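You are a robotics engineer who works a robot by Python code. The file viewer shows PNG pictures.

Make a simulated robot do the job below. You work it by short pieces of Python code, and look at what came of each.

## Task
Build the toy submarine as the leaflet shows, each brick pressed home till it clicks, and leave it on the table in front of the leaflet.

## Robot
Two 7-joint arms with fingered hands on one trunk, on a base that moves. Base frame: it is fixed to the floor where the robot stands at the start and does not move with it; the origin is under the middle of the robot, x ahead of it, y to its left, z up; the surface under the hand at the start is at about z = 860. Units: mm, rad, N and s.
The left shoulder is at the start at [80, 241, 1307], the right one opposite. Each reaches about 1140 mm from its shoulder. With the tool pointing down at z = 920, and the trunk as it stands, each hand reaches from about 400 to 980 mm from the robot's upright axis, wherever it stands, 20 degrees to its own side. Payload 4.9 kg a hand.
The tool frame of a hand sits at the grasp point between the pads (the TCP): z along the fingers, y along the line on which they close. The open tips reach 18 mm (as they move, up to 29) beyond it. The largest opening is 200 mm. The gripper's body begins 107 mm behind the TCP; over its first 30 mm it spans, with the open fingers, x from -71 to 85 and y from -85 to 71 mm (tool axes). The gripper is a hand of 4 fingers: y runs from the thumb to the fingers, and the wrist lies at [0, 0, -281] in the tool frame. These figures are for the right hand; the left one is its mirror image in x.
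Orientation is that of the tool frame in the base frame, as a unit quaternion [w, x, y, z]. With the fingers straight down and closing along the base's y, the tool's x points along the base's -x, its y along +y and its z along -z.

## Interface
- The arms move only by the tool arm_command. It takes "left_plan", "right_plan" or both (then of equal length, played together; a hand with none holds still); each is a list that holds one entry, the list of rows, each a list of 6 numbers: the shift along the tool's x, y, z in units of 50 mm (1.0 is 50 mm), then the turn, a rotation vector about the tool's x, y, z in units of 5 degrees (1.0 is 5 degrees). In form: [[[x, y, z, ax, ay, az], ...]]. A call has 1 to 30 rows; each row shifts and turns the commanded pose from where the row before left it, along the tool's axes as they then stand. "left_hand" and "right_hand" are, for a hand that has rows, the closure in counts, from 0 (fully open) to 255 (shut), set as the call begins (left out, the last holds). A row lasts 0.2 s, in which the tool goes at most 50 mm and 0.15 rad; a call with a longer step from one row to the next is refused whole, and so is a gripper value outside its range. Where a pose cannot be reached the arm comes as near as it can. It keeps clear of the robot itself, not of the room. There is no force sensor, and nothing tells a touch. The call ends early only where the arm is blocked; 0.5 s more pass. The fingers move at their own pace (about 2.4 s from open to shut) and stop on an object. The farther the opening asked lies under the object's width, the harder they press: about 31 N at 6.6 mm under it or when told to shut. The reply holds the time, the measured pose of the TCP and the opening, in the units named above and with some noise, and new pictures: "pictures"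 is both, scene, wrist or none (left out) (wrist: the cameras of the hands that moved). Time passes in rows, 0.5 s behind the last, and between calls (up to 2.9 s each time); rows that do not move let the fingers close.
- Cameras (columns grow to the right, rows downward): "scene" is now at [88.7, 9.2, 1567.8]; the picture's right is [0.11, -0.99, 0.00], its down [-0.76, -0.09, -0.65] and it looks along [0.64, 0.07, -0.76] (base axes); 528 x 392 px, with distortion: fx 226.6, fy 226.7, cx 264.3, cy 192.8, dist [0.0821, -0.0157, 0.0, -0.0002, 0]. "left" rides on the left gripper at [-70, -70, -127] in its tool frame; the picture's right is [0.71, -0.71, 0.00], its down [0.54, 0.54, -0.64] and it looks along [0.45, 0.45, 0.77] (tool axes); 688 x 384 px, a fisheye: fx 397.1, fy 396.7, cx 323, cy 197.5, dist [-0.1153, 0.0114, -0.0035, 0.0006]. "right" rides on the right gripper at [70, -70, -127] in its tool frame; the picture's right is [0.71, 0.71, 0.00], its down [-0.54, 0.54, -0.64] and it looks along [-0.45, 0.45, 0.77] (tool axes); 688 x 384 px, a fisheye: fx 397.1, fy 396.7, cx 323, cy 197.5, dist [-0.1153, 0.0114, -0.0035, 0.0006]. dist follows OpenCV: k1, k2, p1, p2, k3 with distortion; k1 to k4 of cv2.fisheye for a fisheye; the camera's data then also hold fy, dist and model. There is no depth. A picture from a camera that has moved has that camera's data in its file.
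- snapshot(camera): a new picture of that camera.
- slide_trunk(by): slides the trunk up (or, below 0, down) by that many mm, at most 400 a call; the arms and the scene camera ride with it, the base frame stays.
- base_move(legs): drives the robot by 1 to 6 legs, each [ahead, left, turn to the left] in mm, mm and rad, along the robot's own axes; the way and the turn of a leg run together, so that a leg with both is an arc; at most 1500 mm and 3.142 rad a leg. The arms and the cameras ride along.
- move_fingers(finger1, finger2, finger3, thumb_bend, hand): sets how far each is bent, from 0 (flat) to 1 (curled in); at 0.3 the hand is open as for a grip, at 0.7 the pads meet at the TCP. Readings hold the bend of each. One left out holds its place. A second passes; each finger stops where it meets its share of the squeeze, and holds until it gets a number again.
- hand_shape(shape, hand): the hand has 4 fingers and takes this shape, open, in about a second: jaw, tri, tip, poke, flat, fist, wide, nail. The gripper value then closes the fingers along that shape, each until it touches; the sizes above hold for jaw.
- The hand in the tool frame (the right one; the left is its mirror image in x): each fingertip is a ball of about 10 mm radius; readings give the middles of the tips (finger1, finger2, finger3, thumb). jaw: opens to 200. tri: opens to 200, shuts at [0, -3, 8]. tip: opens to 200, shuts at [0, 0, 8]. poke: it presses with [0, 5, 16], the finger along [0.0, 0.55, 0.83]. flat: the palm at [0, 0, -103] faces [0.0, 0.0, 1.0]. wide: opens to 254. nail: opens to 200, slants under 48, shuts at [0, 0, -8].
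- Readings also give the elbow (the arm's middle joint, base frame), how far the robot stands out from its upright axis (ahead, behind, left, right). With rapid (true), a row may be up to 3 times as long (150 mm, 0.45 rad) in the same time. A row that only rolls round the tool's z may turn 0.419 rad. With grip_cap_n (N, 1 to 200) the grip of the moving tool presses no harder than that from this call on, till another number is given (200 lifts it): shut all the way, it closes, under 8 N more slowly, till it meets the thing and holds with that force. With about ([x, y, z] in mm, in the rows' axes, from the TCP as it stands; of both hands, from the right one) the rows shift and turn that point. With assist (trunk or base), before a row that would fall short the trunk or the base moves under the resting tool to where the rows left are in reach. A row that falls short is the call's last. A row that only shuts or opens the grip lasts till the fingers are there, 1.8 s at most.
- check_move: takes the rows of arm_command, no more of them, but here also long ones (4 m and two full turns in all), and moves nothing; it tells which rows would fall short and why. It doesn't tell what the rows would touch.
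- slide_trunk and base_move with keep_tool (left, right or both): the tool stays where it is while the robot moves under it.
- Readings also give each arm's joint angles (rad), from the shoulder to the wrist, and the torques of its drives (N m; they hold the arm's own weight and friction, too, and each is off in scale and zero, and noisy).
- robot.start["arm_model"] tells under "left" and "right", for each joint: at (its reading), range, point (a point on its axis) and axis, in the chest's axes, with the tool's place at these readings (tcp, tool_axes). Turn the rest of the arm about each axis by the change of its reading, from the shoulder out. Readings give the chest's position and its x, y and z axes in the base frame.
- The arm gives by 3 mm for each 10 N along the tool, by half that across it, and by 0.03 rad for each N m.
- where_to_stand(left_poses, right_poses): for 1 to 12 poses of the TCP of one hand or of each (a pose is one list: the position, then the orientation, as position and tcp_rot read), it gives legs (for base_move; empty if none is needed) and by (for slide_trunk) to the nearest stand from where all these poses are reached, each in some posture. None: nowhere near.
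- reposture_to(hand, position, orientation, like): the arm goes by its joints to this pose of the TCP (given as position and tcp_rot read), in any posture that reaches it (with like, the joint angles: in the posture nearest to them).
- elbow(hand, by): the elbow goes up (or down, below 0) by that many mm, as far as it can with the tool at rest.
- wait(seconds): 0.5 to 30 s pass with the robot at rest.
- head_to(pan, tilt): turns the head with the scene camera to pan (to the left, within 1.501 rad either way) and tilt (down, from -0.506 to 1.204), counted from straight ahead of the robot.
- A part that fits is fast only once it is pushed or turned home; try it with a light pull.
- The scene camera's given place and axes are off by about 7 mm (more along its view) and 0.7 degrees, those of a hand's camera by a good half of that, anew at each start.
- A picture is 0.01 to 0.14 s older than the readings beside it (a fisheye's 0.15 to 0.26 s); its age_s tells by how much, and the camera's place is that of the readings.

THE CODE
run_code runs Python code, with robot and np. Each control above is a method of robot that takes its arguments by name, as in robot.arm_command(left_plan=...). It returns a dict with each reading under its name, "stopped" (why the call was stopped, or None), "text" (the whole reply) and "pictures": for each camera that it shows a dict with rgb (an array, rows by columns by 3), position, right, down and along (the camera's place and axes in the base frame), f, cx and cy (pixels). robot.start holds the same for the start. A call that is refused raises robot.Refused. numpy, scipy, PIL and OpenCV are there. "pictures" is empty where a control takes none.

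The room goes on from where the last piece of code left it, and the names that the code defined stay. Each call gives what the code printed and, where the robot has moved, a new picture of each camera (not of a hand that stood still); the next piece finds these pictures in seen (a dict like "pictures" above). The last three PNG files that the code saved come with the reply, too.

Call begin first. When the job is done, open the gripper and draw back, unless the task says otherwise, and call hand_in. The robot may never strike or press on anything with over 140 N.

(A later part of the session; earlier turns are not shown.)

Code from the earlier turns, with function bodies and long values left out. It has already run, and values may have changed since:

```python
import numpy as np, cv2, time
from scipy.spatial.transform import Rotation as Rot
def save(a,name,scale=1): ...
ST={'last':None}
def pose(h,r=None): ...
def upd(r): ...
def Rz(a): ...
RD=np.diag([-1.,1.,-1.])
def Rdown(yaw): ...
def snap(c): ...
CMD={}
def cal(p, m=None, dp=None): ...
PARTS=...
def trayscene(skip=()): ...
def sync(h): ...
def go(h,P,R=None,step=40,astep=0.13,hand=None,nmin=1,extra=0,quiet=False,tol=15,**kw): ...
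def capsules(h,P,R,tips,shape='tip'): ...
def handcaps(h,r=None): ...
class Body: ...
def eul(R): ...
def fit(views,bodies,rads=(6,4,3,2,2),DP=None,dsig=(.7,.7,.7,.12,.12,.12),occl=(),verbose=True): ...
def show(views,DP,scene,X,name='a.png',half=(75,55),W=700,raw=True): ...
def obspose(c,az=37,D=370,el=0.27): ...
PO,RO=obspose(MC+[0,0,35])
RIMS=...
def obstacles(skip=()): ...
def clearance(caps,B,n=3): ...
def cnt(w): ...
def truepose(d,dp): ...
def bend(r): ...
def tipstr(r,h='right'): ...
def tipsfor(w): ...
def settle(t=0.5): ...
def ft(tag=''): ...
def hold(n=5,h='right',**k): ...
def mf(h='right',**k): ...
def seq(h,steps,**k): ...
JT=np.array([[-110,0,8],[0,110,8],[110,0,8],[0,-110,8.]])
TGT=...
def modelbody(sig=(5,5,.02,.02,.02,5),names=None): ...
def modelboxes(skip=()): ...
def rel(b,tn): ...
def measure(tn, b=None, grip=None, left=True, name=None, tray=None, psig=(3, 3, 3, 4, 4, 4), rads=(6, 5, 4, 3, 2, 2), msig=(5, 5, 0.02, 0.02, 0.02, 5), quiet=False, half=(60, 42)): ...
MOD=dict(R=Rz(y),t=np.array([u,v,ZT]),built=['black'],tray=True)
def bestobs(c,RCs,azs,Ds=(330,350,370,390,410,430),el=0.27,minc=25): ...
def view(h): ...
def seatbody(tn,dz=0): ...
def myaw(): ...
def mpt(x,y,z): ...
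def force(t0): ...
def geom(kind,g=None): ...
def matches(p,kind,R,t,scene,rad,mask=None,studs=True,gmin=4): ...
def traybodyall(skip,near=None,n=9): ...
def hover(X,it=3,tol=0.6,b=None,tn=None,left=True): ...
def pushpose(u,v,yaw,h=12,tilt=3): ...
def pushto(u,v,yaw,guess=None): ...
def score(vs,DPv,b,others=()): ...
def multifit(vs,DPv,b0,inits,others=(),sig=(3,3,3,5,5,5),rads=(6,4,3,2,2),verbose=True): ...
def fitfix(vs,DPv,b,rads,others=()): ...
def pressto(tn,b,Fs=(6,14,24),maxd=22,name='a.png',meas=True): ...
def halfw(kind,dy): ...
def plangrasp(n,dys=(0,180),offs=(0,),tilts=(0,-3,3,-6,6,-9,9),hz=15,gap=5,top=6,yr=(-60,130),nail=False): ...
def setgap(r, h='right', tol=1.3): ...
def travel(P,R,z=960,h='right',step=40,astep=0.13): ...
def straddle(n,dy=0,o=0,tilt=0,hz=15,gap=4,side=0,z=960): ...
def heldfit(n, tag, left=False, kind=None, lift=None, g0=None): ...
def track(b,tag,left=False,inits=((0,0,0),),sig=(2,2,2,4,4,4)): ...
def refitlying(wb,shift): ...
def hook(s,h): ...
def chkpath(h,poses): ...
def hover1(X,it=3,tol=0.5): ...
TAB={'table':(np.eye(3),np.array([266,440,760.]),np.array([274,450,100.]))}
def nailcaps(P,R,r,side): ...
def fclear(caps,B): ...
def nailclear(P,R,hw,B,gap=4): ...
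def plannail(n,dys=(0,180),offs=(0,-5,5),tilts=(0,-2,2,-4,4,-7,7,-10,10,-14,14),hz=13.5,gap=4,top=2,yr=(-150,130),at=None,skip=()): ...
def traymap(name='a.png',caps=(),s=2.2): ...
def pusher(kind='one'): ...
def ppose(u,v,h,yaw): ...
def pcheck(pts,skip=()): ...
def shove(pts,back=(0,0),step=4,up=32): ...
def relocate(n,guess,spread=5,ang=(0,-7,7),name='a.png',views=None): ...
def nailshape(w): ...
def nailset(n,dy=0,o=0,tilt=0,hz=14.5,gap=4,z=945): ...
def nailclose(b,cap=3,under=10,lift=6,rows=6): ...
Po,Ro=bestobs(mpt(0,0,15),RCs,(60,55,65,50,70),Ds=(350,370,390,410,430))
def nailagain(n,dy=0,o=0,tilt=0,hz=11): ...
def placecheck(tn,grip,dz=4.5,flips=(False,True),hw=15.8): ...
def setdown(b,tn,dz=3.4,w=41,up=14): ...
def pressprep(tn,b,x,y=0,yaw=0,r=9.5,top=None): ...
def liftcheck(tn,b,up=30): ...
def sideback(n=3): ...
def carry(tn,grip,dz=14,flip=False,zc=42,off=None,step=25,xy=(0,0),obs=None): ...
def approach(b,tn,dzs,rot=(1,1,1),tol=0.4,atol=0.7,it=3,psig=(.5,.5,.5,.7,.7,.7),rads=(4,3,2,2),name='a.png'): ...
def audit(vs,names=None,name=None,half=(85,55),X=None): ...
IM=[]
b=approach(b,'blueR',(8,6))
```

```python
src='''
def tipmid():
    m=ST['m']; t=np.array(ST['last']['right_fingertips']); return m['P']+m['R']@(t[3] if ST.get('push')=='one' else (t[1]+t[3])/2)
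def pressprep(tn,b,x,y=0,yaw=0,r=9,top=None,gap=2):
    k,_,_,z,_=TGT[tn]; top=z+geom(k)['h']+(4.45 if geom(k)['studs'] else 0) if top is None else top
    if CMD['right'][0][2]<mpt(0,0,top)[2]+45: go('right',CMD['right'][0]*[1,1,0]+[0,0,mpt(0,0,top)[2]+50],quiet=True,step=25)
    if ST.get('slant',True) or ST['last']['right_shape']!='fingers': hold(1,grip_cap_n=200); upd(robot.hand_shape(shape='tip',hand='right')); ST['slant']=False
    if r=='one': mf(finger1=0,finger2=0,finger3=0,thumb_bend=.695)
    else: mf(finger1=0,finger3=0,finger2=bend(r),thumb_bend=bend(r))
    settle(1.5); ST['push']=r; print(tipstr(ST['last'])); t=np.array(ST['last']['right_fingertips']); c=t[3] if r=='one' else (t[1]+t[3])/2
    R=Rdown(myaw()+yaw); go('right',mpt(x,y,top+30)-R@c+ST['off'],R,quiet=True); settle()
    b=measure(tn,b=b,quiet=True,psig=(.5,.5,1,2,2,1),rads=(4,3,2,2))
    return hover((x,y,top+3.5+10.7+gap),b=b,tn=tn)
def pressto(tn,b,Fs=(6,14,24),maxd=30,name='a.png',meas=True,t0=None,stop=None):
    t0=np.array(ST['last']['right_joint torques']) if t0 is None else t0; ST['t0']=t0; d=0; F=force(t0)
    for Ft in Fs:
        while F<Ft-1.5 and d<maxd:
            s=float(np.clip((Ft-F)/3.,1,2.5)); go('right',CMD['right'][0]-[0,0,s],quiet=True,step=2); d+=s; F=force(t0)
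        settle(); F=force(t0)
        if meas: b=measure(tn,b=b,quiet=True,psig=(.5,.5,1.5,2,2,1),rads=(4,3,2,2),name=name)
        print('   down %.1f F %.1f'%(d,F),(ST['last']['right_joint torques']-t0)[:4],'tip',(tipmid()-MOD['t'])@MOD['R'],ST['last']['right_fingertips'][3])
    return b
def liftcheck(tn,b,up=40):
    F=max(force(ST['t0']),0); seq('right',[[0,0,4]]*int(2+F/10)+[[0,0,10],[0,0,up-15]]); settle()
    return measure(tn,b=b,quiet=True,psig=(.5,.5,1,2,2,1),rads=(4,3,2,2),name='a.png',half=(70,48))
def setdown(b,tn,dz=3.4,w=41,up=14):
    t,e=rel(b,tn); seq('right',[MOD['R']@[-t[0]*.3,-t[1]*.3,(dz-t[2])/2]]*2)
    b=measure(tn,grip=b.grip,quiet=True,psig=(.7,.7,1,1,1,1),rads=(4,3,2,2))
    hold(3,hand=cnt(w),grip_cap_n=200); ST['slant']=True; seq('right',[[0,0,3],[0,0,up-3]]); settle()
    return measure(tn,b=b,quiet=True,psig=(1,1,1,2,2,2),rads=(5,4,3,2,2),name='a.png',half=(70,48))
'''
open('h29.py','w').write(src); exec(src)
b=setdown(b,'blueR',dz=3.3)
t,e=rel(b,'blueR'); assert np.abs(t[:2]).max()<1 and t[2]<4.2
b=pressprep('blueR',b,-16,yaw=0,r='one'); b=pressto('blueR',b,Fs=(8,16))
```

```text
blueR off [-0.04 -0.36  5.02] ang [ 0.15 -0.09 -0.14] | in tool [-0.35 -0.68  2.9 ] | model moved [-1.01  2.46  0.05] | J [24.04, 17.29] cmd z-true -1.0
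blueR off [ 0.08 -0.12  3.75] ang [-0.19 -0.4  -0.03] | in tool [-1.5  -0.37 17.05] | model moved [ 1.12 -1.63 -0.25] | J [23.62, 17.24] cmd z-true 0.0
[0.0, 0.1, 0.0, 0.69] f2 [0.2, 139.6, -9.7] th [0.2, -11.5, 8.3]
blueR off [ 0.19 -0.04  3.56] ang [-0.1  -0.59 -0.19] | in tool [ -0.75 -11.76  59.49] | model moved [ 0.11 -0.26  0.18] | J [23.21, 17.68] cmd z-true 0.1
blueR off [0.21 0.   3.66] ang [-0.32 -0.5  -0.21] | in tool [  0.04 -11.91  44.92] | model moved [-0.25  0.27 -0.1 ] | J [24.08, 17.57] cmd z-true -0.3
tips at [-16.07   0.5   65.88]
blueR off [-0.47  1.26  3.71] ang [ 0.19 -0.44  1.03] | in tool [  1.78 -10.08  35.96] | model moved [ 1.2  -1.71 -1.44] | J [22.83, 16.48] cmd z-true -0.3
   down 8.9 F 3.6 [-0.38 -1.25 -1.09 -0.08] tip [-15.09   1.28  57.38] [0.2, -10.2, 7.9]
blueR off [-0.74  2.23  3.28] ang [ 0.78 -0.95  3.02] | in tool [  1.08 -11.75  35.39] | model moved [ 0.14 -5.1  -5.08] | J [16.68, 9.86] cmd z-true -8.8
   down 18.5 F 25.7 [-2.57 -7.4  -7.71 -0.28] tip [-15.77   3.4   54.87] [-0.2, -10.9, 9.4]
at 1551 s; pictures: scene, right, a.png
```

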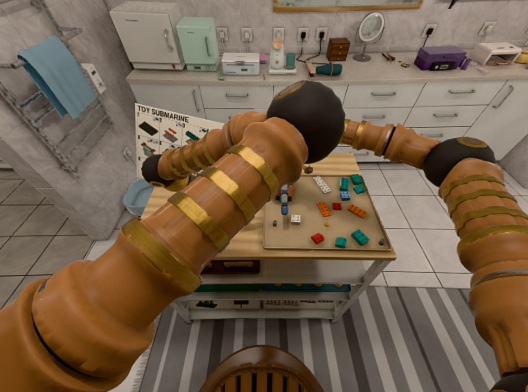

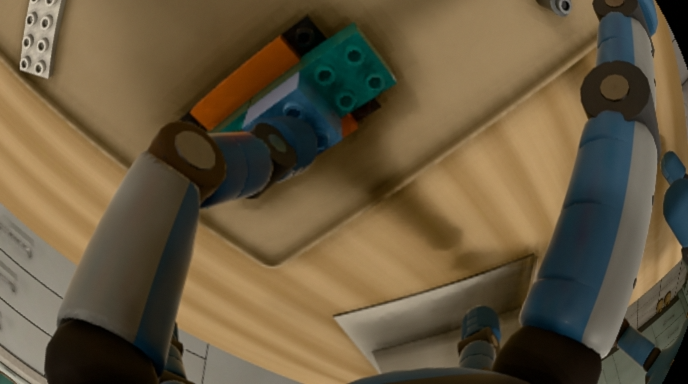

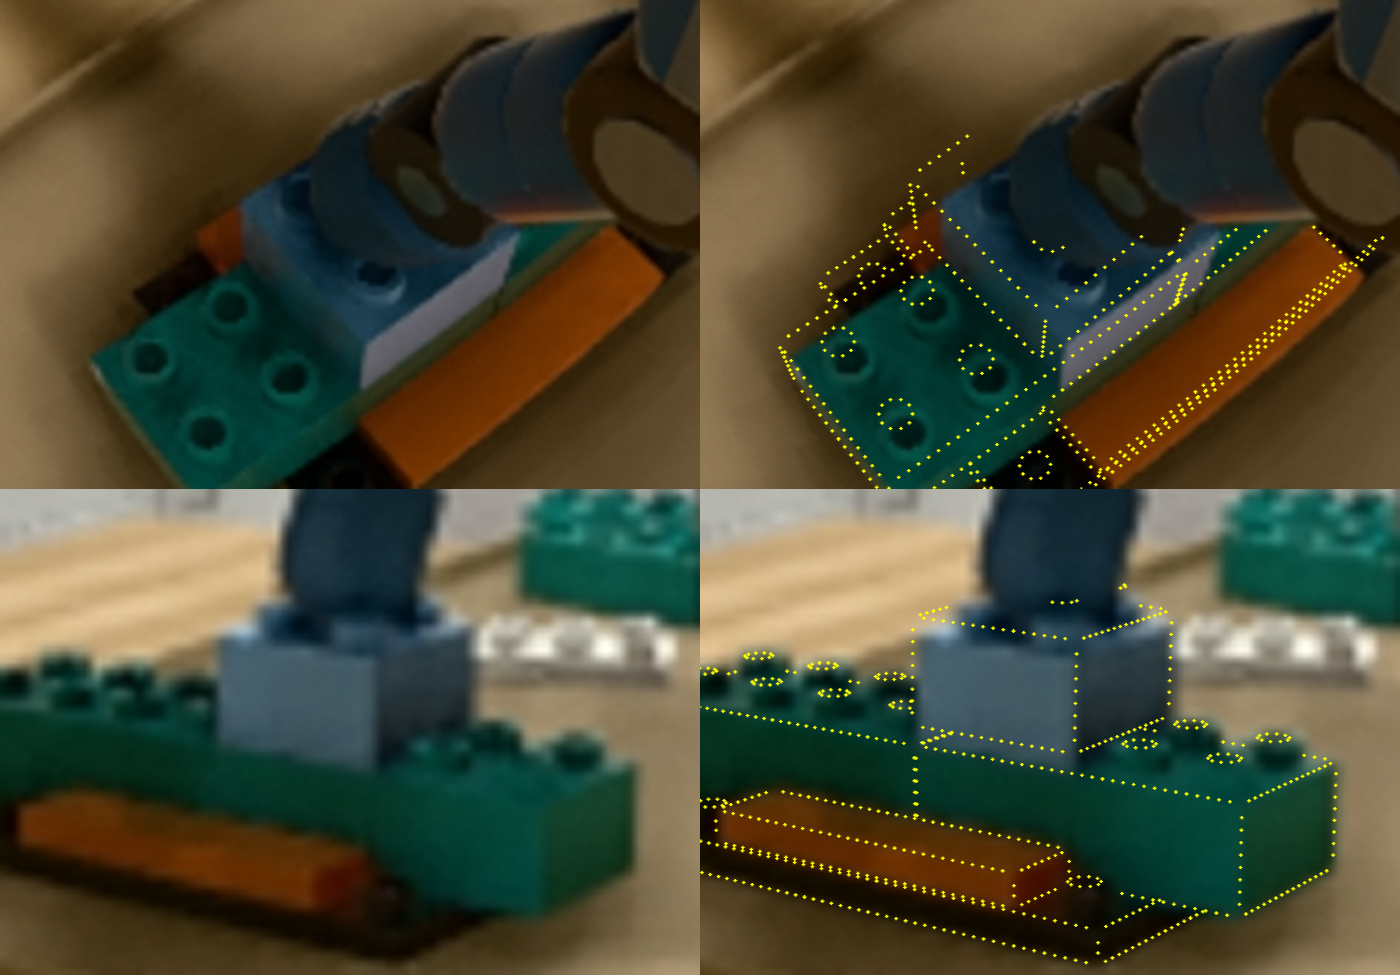

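```python
seq('right',[[0,0,4]]*4+[[0,0,10],[0,0,25]]); settle()
def remodel(spread=5,ang=(0,-5,5),left=True,names=None,verbose=True):
    vs=[view('right')]+([view('left')] if left else []); tray=MOD['tray']; M0=modelbody(names=names)
    DPv=fit(vs,[traybodyall([])],(7,5,3),occl=M0.scene(),verbose=False) if tray else np.zeros((len(vs),6)); oth=trayscene() if tray else []; best=None
    for du,dv in ((0,0),(spread,0),(-spread,0),(0,spread),(0,-spread)):
        for a in ang:
            bb=Body(M0.parts,Rz(a)@M0.R,M0.t+[du,dv,0],(5,5,.02,.02,.02,5),'model'); fitfix(vs[:1],DPv[:1],bb,(9,6,4,3),oth); sc=0
            p=cal(vs[0],dp=DPv[0]); S=bb.scene()
            for k,R,t in S:
                m=matches(p,k,R,t,S+list(oth),3,None)
                if m is not None: sc+=(m['w']*np.exp(-.5*(m['d']/.7)**2)).sum()
            if best is None or sc>best[0]: best=(sc,bb)
    MOD['R'],MOD['t']=best[1].R,best[1].t
    if verbose: print('remodel %.0f'%best[0],MOD['t'],myaw())
remodel(names=MOD['built']+['blueR'])
b=measure('blueR',b=seatbody('blueR',1),quiet=False,psig=(1,1,2,2,2,1),rads=(5,4,3,2,2),name='a.png',half=(70,48)); print(ST['m']['DP'])
```

```text
remodel 269 [281.23 336.51 865.5 ] -3.540184663288369
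fit {('r0', 'blueR'): (110, 0.19), ('r0', 'model'): (390, 0.39), ('r0', 'tray'): (129, 0.13), ('l1', 'blueR'): (103, 0.4), ('l1', 'model'): (425, 0.34), ('l1', 'tray'): (531, 0.45)}
blueR off [-0.2   0.07  0.17] ang [-0.31 -0.28 -0.18] | in tool [  0.81 -19.8   81.24] | model moved [ 0.36  0.16 -0.06] | J [23.48, 17.34] cmd z-true -0.6
[[ 0.61  0.57  0.26  0.02  0.01 -0.02]
 [-0.38 -0.54  0.75 -0.05 -0.1   0.05]]
at 1553 s; pictures: scene, right, a.png
```

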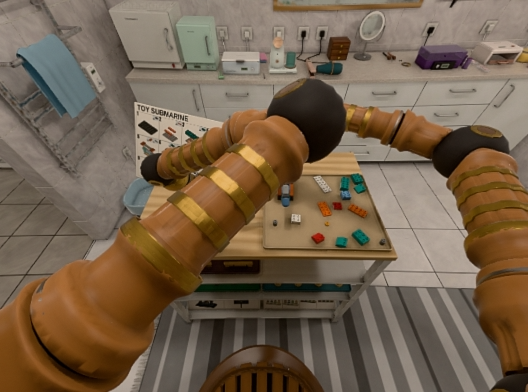

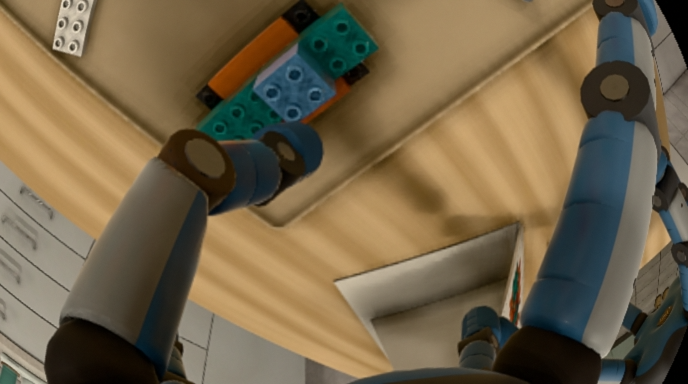

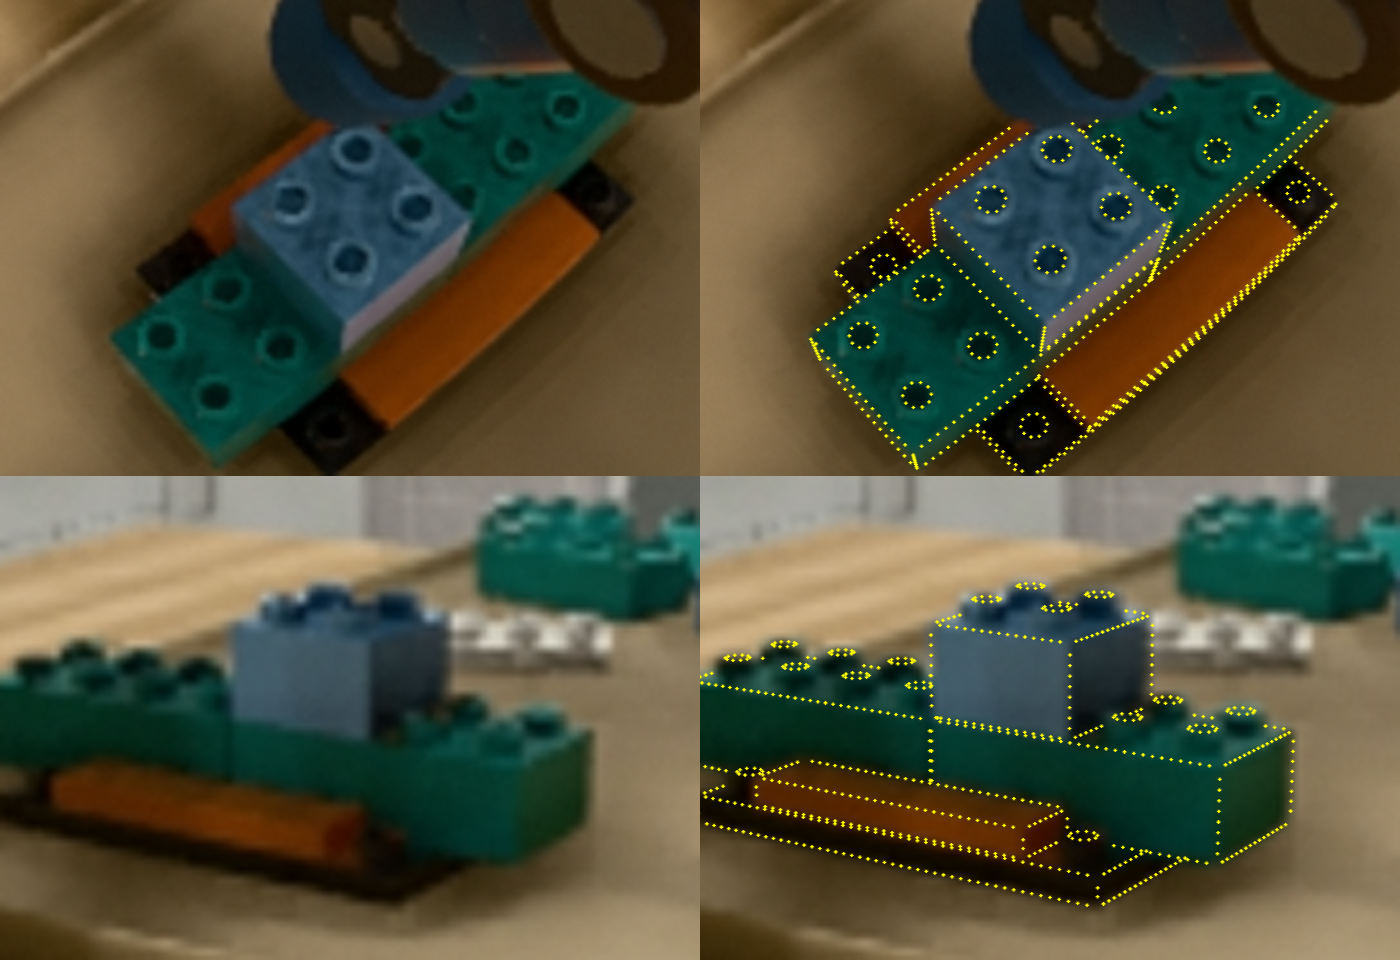

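```python
MOD['built'].append('blueR'); ZTAB=860.
MC=np.array([180,655,ZTAB]); print(PO,eul(RO))
def handat(x,y,z,yaw,shape='nail',r=25,MR=Rz(90),Mt=MC):
    P=Mt+MR@[x,y,z]; R=MR@Rdown(yaw)
    return (nailcaps(P-[0,0,8],R,r,(146,-12.5)) if shape=='nail' else capsules('right',P+[0,0,8],R,tipsfor(0)))+capsules('right',P,R,JT)[-2:]
RCs=[handat(x,0,z+dz,0) for x,z in ((56,38),(-56,38),(48,65),(0,130)) for dz in (0,40)]+[handat(x,0,z+dz,-90,'tip') for x,z in ((56,58),(-56,58),(-80,85)) for dz in (0,40)]
Po2,Ro2=bestobs(MC+[0,0,30],RCs,(35,30,40,25,45,20),Ds=(350,370,390,410,430,450),el=.25); print(Po2)
print(chkpath('right',[([266,338,930],Rdown(-3)),([190,480,930],Rdown(45)),([180,640,895],Rdown(90)),([180,720,905],Rdown(90)),([180,720,925],Rdown(0)),([180,570,925],Rdown(0)),([180,655,1010],Rdown(90)),([180,655,1010],Rdown(-90))]))
```

```text
[  7.63 762.35 944.08] [153.69 -23.9   13.66]
obs 35 410 29 275.2 893
[-19.05 794.38 944.97]
right hand would fall short: row 15, 16, 17, 18, 19, 20, 21, 22, 23, 24 (row 15: the arm would meet the other arm; short by 21.0 mm and 0.279 rad; the last pose is in reach with the trunk moved by 50.0 mm; with assist the robot looks for a place from which the rows are in reach)
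at 1553 s; pictures: scene
```

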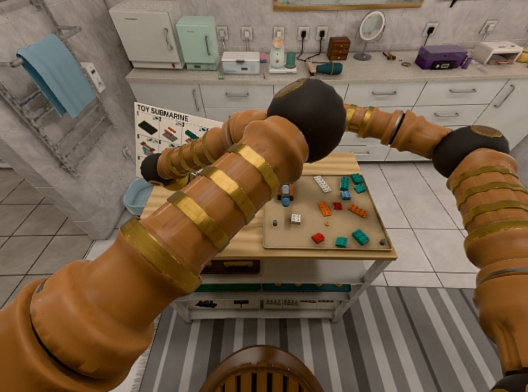

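```python
go('left',Po+[-20,60,30],quiet=True); go('left',Po2+[0,0,25],Ro2,quiet=True); go('left',Po2,Ro2); Po,Ro=Po2,Ro2
print(chkpath('right',[([266,338,930],Rdown(-3)),([190,480,930],Rdown(45)),([180,640,895],Rdown(90)),([180,720,905],Rdown(90)),([180,720,925],Rdown(0)),([180,570,925],Rdown(0)),([180,655,1010],Rdown(90)),([180,655,1010],Rdown(0)),([180,655,1010],Rdown(-90))]))
```

```text
left at [ -8.99 789.99 944.2 ] err [10.06 -4.39 -0.77] aerr [ 0.24 -0.04 -1.44] w 199.9
every row is in reach
at 1557 s; pictures: scene, left
```

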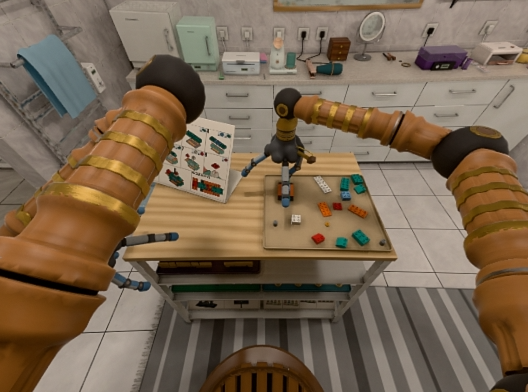

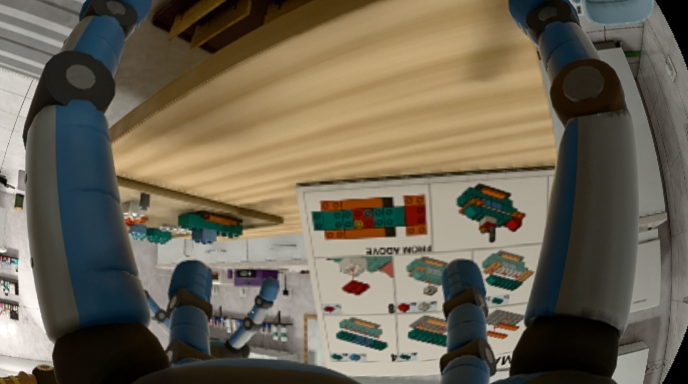

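```python
import glob, re
fs=sorted(glob.glob('h*.py'),key=lambda s:int(re.findall(r'\d+',s)[0]) if re.findall(r'\d+',s) else 0)
import inspect
src=''.join(open(f).read() for f in fs)
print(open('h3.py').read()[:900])
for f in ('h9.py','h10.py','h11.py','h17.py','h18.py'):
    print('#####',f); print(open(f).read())
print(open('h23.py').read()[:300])
import dis
print(MOD['built'],MOD['t'],eul(MOD['R']),MOD['tray'])
print(pose('right')[0],eul(pose('right')[1]@RD.T),CMD['right'][0]); print(pose('left')[0],CMD['left'][0]); print(ST['last']['right_fingertips'],ST['last']['right_shape'])
ps=snap('scene'); pr=view('right'); pl=view('left')
save(ps['rgb'],'a.png',2); save(np.vstack([pr['rgb'],pl['rgb']]),'b.png',1.4); traymap('c.png')
```

```text
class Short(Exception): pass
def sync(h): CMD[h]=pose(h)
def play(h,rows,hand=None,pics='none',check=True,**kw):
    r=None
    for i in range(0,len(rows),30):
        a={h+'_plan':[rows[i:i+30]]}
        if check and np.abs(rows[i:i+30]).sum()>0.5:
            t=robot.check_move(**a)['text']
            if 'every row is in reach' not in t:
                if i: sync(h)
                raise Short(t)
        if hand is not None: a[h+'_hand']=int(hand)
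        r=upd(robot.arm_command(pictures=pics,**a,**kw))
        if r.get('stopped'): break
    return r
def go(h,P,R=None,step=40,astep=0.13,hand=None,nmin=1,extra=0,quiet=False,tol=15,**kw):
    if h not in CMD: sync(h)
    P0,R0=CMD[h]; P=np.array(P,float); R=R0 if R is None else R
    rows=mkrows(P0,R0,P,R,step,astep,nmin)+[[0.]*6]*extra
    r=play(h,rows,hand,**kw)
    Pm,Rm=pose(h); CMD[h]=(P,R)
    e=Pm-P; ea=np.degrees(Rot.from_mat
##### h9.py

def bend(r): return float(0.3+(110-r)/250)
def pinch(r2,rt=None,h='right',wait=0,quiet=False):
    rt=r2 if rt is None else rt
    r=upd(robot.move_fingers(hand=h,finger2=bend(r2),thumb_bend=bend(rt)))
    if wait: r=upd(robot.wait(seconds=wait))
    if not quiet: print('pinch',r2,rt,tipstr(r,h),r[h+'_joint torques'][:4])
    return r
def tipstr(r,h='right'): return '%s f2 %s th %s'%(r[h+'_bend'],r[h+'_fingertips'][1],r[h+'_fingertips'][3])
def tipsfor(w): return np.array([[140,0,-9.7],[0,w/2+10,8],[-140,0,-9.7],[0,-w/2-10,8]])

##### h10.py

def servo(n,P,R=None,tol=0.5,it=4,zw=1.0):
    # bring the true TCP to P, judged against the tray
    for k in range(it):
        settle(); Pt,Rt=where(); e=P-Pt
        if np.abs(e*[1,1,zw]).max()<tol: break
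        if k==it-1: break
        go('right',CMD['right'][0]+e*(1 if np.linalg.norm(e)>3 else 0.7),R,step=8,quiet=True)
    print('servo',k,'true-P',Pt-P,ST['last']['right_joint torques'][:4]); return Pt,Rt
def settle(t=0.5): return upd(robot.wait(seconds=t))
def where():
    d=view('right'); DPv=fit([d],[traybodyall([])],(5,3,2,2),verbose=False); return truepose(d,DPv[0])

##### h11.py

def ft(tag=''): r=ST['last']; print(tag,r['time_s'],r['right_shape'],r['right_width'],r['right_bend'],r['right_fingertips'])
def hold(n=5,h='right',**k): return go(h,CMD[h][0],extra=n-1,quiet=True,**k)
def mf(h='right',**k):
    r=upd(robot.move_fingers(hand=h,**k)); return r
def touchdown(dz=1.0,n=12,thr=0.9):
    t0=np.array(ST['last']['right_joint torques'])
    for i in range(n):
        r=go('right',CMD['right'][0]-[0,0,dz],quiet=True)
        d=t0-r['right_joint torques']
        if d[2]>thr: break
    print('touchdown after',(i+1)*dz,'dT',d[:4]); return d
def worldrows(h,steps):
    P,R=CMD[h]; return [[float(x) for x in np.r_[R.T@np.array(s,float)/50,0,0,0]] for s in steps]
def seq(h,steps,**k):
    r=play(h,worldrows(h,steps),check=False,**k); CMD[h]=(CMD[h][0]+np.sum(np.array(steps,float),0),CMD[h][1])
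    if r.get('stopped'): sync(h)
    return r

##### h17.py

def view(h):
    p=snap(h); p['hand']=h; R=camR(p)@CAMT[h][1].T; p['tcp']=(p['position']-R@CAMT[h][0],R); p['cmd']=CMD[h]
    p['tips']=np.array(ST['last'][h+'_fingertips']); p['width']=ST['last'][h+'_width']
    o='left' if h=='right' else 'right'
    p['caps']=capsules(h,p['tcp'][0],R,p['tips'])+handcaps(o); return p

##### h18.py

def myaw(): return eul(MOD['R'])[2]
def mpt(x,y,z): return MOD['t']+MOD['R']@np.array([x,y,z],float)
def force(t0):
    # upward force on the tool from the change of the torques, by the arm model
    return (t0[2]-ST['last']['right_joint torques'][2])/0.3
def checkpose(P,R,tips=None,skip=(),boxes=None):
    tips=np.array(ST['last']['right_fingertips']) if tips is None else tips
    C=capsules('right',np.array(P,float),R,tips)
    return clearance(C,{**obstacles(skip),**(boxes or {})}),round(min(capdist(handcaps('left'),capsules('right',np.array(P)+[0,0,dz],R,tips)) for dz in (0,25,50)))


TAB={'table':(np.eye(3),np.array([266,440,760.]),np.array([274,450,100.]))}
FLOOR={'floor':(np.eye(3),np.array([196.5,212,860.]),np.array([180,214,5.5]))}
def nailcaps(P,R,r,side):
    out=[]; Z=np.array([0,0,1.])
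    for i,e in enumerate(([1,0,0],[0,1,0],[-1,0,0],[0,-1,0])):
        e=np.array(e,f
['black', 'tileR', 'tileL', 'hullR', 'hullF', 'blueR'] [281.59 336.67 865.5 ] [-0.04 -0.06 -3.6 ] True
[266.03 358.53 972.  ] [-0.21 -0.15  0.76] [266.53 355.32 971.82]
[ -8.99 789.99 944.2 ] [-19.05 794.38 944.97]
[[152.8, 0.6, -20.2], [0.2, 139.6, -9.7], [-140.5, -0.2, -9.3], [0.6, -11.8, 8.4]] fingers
at 1557 s; pictures: a.png, b.png, c.png
```

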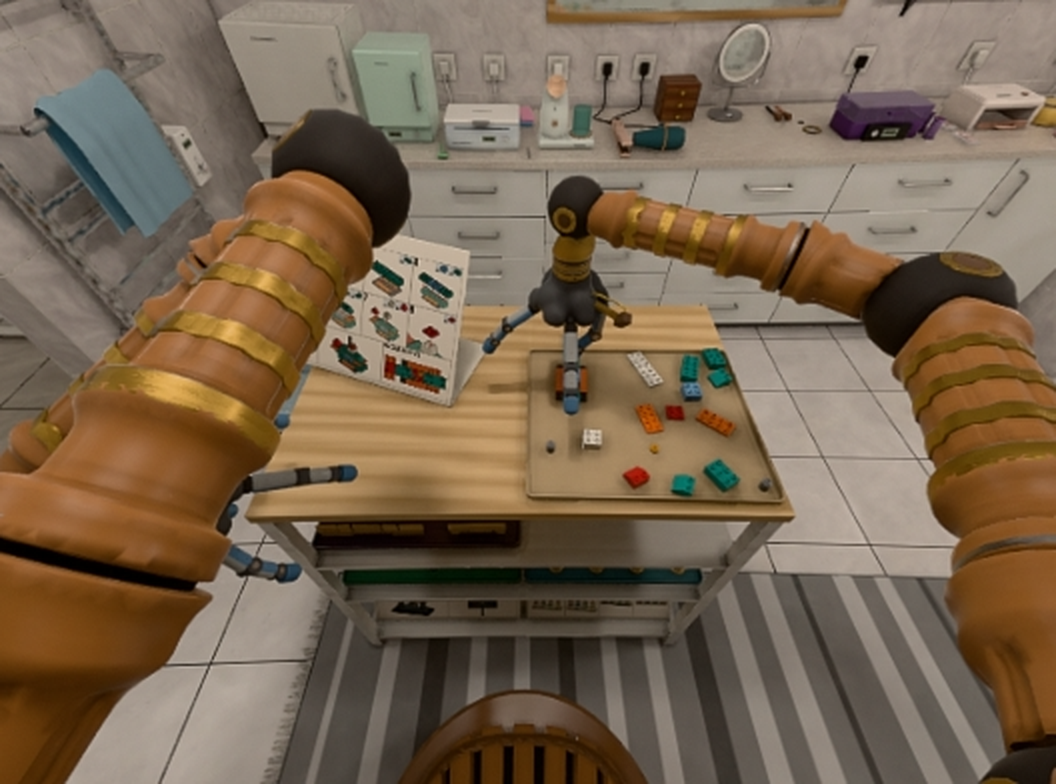

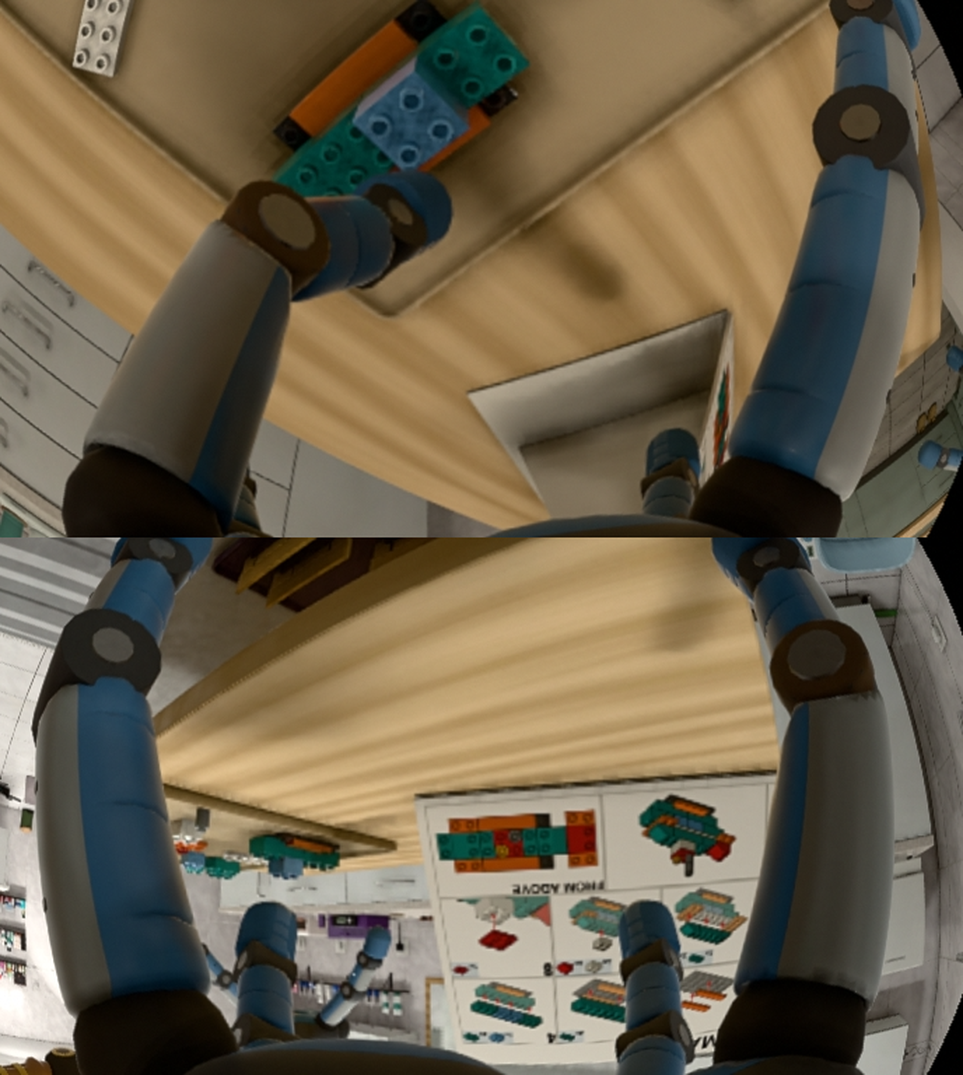

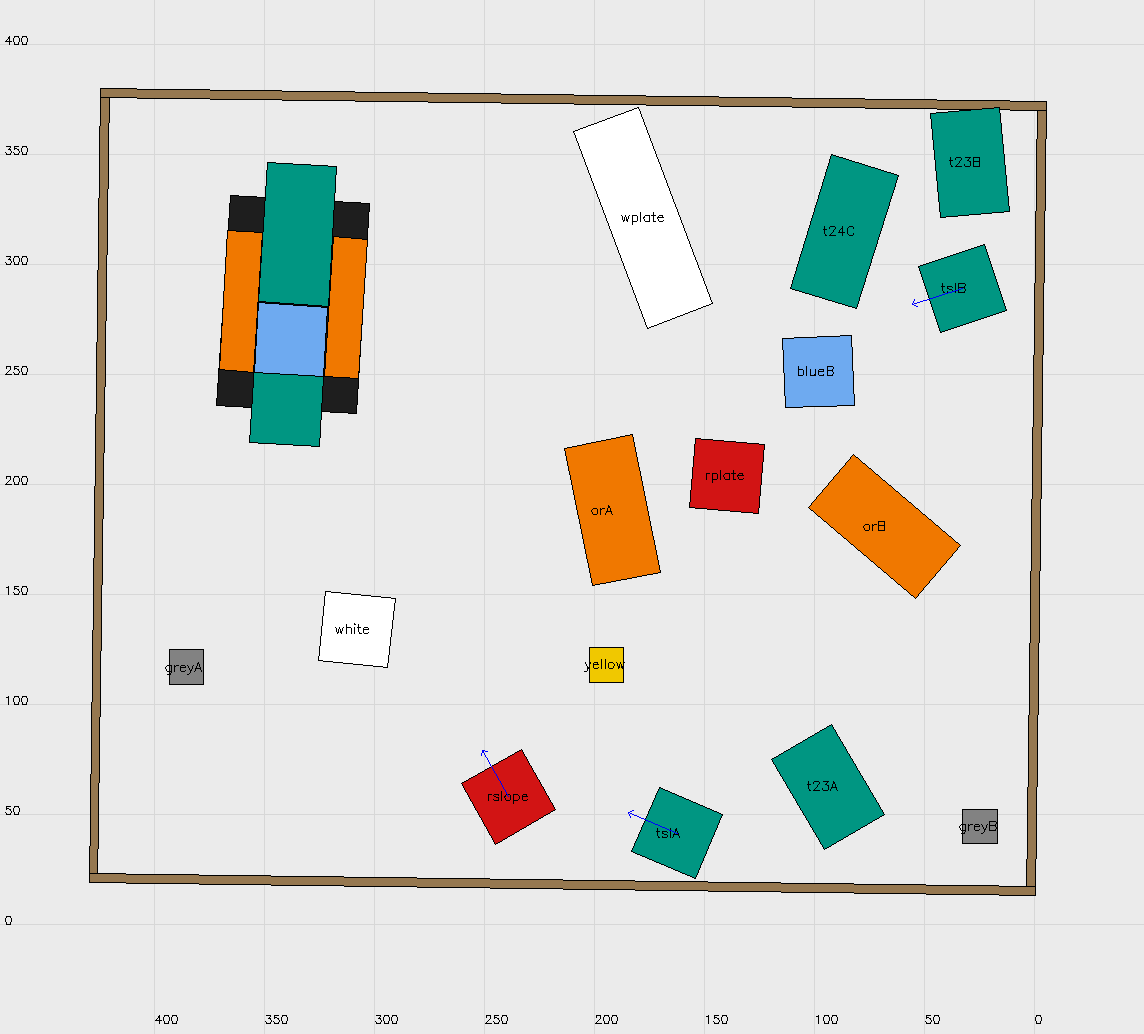

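```python
settle(1)
P,R=pose('left'); print(P,CMD['left'][0],np.degrees(Rot.from_matrix(R@CMD['left'][1].T).as_rotvec()))
print(P+np.array(ST['last']['left_fingertips'])@R.T)
print(clearance(handcaps('left'),{**TAB,**RIMS}))
print(ST['last']['text'])
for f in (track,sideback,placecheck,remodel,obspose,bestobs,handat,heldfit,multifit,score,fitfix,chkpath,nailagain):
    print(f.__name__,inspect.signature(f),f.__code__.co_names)
```

```text
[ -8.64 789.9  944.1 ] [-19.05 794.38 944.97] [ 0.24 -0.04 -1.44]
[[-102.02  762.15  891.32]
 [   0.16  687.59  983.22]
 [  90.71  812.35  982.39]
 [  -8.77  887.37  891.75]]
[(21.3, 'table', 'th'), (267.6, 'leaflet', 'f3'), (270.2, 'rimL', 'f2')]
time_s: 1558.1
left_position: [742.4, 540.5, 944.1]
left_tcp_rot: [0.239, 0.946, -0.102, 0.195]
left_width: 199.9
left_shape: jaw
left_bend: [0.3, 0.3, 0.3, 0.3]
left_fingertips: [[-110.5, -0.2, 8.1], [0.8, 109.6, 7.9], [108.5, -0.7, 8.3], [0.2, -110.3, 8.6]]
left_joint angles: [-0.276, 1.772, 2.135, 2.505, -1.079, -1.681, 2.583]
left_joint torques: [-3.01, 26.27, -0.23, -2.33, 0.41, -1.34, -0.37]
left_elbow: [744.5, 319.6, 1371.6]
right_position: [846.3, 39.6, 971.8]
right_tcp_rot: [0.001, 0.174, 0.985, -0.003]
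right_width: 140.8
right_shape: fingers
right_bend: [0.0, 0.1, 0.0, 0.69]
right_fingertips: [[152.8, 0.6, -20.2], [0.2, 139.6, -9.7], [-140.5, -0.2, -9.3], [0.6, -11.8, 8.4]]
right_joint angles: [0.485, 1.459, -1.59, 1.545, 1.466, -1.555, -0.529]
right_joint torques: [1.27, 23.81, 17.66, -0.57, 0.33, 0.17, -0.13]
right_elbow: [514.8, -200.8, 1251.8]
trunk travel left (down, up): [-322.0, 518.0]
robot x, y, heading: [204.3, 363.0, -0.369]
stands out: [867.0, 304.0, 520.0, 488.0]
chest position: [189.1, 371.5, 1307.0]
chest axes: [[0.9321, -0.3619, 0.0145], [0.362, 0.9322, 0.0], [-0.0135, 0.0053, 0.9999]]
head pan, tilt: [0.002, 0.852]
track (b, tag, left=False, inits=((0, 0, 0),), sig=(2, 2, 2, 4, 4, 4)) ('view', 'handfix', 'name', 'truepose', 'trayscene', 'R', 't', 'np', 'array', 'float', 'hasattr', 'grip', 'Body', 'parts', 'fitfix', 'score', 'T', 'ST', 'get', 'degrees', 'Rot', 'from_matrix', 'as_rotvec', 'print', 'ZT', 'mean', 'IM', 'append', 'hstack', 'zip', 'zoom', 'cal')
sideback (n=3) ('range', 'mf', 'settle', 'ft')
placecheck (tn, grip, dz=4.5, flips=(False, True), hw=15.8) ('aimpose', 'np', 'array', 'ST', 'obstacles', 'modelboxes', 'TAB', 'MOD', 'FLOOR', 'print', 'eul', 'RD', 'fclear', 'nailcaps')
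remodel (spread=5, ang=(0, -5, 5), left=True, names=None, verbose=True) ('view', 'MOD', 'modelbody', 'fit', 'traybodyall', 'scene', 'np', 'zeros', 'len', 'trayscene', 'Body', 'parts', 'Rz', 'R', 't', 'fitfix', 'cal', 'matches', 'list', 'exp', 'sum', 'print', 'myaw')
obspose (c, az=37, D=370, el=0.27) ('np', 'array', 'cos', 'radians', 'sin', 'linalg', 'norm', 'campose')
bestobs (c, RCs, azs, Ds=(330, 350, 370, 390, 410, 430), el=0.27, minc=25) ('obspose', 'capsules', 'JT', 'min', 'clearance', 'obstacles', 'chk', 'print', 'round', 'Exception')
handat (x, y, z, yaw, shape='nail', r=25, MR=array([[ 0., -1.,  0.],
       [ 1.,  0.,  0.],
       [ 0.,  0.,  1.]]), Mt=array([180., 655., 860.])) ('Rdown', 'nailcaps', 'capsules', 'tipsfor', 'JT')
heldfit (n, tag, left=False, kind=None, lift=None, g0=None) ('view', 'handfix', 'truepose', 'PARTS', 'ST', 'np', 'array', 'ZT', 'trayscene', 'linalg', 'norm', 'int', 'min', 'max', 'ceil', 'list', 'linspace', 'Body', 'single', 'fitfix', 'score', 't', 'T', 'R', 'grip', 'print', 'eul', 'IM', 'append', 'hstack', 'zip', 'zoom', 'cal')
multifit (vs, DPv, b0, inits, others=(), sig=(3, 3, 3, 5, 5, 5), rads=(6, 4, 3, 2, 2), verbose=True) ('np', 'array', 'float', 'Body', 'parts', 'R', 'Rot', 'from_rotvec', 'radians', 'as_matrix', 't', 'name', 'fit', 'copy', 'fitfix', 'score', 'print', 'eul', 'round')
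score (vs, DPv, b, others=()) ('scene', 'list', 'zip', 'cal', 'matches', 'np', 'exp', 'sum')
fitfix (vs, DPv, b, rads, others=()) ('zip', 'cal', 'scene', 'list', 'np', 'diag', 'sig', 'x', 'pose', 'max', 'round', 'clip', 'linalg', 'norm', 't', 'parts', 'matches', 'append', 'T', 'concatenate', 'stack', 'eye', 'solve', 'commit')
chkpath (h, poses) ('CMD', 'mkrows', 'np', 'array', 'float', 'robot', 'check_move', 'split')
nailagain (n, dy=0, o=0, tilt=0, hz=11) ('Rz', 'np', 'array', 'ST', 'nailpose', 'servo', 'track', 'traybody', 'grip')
at 1558 s; pictures: scene
```

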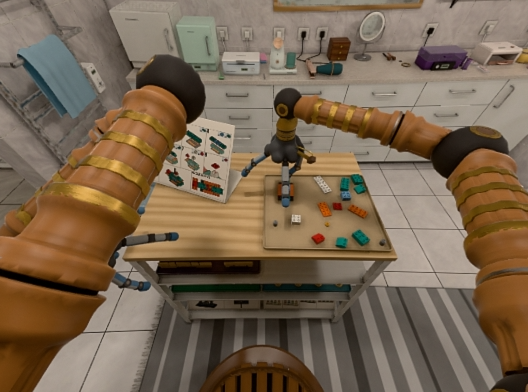

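```python
sync('left')
code=r'''
def mservo(X,R,it=3,tol=.6,left=False,zw=1.):
    # bring the true TCP to the model point X (model axes), judged against the model
    for k in range(it):
        settle(); measure(None,left=left); e=mpt(*X)-ST['m']['P']
        if np.abs(e*[1,1,zw]).max()<tol or k==it-1: break
        go('right',CMD['right'][0]+e*(1 if np.linalg.norm(e)>3 else .6),R,step=8,quiet=True)
    print('tcp in model',(ST['m']['P']-MOD['t'])@MOD['R'],ST['last']['right_joint torques'][:4])
'''
open('h30.py','w').write(code); exec(code)
nailshape(31.6+8); ft()
R=Rdown(myaw()); t=np.array(ST['last']['right_fingertips']); c=(t[1]+t[3])/2
Xg=np.array([-10,0,25.6+11.])-(R@c)@MOD['R']
print(Xg, fclear(nailcaps(mpt(*Xg),R,15.8+9.4+4,(146,-12.5)),{**obstacles(),**modelboxes()}))
go('right',mpt(*(Xg+[0,0,45])),R,quiet=True); settle(); measure(None,left=False,name='a.png')
mservo(Xg+[0,0,26],R,it=2,tol=.7,zw=.3); mservo(Xg,R,it=3)
measure(None,left=True,name='a.png',half=(90,60))
```

```text
1565.9 nail 38.7 [0.0, 0.67, 0.0, 0.57] [[146.2, -0.6, -14.2], [-0.2, 28.8, -7.9], [-146.7, 0.3, -12.8], [-0.6, -30.5, -8.0]]
[-10.41   0.86  28.65] [(18.1, 'white'), (3.7, 'MblueR'), (39.4, 'rimF'), (2.0, 'MblueR')]
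model moved [ 0.1   0.18 -0.17] hand [270.24 340.43 939.03]
model moved [ 0.    0.01 -0.01] hand [270.19 340.44 939.1 ]
model moved [-0.05 -0.09  0.05] hand [271.53 338.92 921.42]
tcp in model [-10.17   1.45  55.93] [1.29, 24.03, 17.29, 0.17]
model moved [-0.01 -0.02 -0.  ] hand [271.54 338.79 921.44]
model moved [ 0.11 -0.19  0.03] hand [272.67 339.28 893.99]
model moved [-0.08  0.1   0.01] hand [271.94 338.29 893.96]
tcp in model [-9.76  0.99 28.47] [1.36, 23.42, 17.19, 0.46]
model moved [-0.1  -0.03  0.01] hand [271.86 338.28 893.93]
at 1572 s; pictures: scene, right, a.png
```

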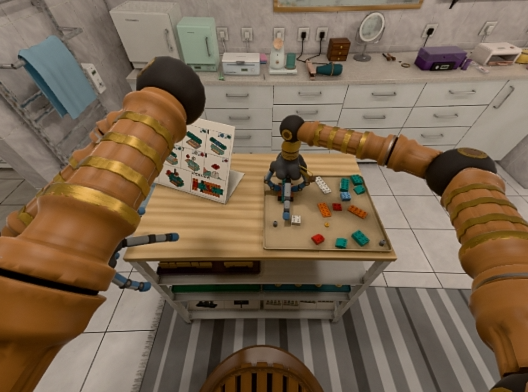

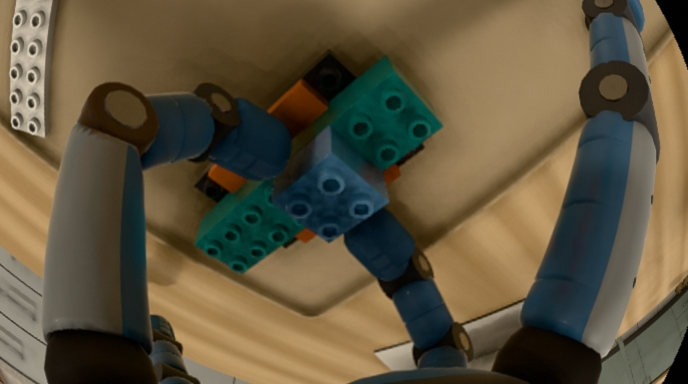

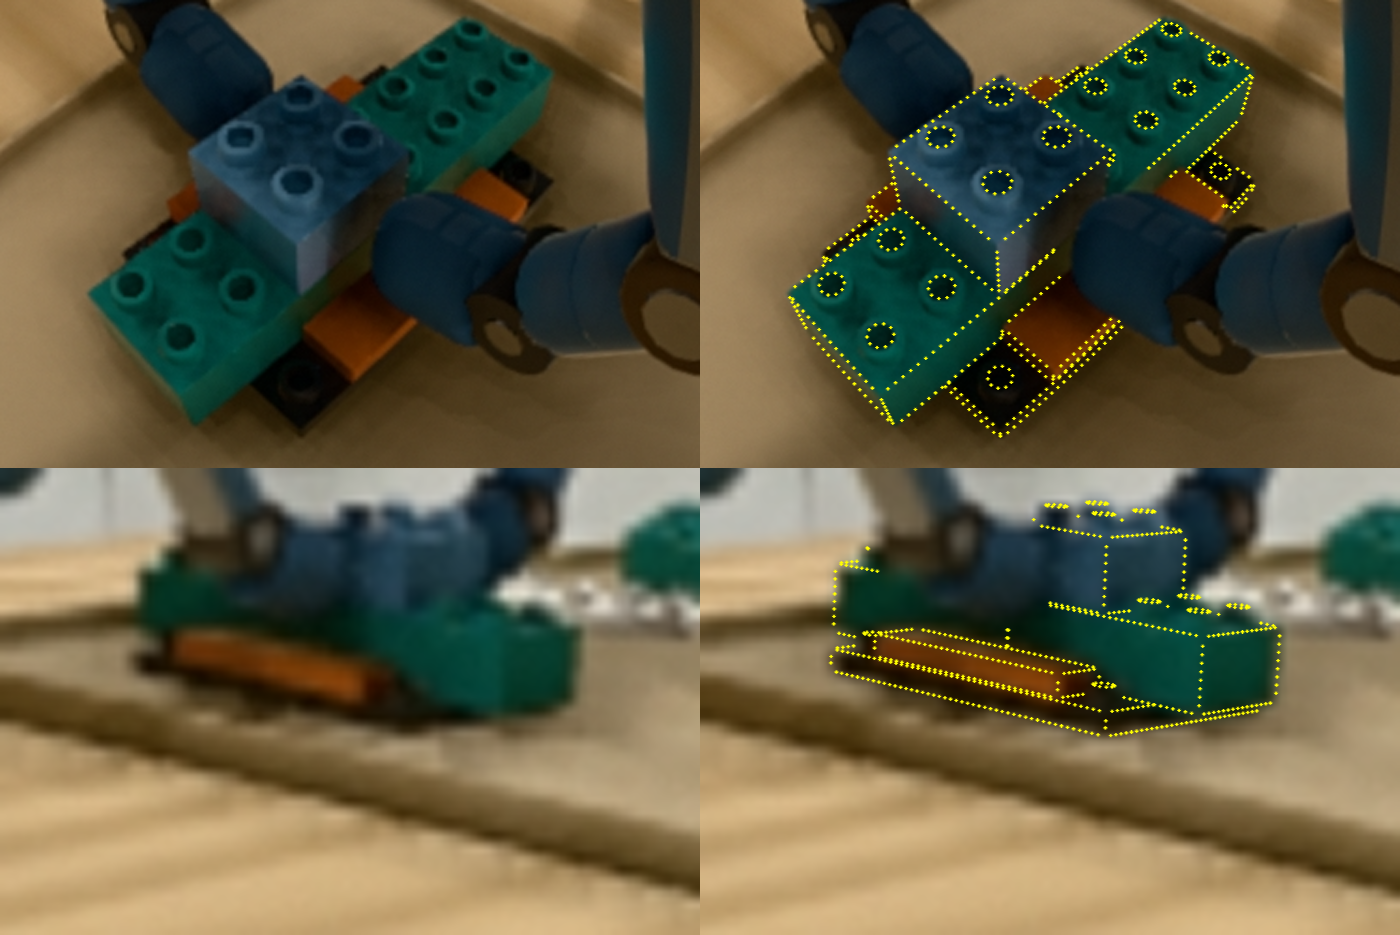

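```python
code=r'''
def mtrack(M,tag='',left=False,name='a.png',ref=True):
    # held model as a free body; hand pose from the tray's parts if any are near
    vs=[view('right')]+([view('left')] if left else [])
    DPv=fit(vs,[traybodyall([])],(7,5,3,2),occl=M.scene(),verbose=False) if ref else np.zeros((len(vs),6))
    Pt,Rt=truepose(vs[0],DPv[0]); best=None
    ini=[(M.R,M.t)]+([(Rt@M.grip[1],Pt+Rt@M.grip[0])] if hasattr(M,'grip') else [])
    for R_,t_ in ini:
        b=Body(M.parts,R_,t_,(2,2,2,4,4,4),'model'); fitfix(vs,DPv,b,(7,5,4,3,2,2)); sc=score(vs,DPv,b)
        if best is None or sc>best[0]: best=(sc,b)
    b=best[1]; b.grip=((b.t-Pt)@Rt,Rt.T@b.R)
    print(tag,'score %.0f'%best[0],b.t,eul(b.R),'in tool',b.grip[0],ST['last']['right_joint torques'][1:3],ST['last']['right_fingertips'][1::2])
    if name: show(vs,DPv,b.scene(),b.t+[0,0,15],name,half=(90,60))
    return b
'''
open('h31.py','w').write(code); exec(code)
M=mtrack(modelbody(),'open')
hold(6,hand=cnt(31.6-12),grip_cap_n=5); M=mtrack(M,'pinch'); ft()
seq('right',[[0,0,3]]*3); M=mtrack(M,'up'); settle(1); M=mtrack(M,'wait',left=True)
```

```text
open score 30 [281.39 336.67 865.8 ] [-0.23 -0.09 -3.7 ] in tool [-9.58 -1.22 28.4 ] [23.42, 17.19] [[-0.2, 28.8, -7.9], [-0.6, -30.5, -8.0]]
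pinch score 30 [281.44 337.49 866.11] [-0.19  0.05 -3.92] in tool [-9.44 -0.53 28.1 ] [23.88, 17.5] [[-0.2, 24.5, -8.2], [-0.5, -23.0, -8.1]]
 1574.3 nail 26.4 [0.22, 0.7, 0.22, 0.6] [[121.2, 0.0, 2.7], [-0.2, 24.5, -8.2], [-122.1, -0.2, 3.2], [-0.5, -23.0, -8.1]]
up score 23 [280.4  337.14 874.  ] [-0.42  1.41 -4.02] in tool [-8.63 -0.47 28.49] [23.77, 17.39] [[-0.2, 24.5, -8.2], [-0.5, -23.0, -8.1]]
wait score 43 [279.74 337.61 873.63] [-0.36  1.5  -3.99] in tool [-8.59 -0.47 28.51] [23.91, 17.28] [[-0.2, 24.5, -8.2], [-0.5, -23.0, -8.1]]
at 1577 s; pictures: scene, right, a.png
```

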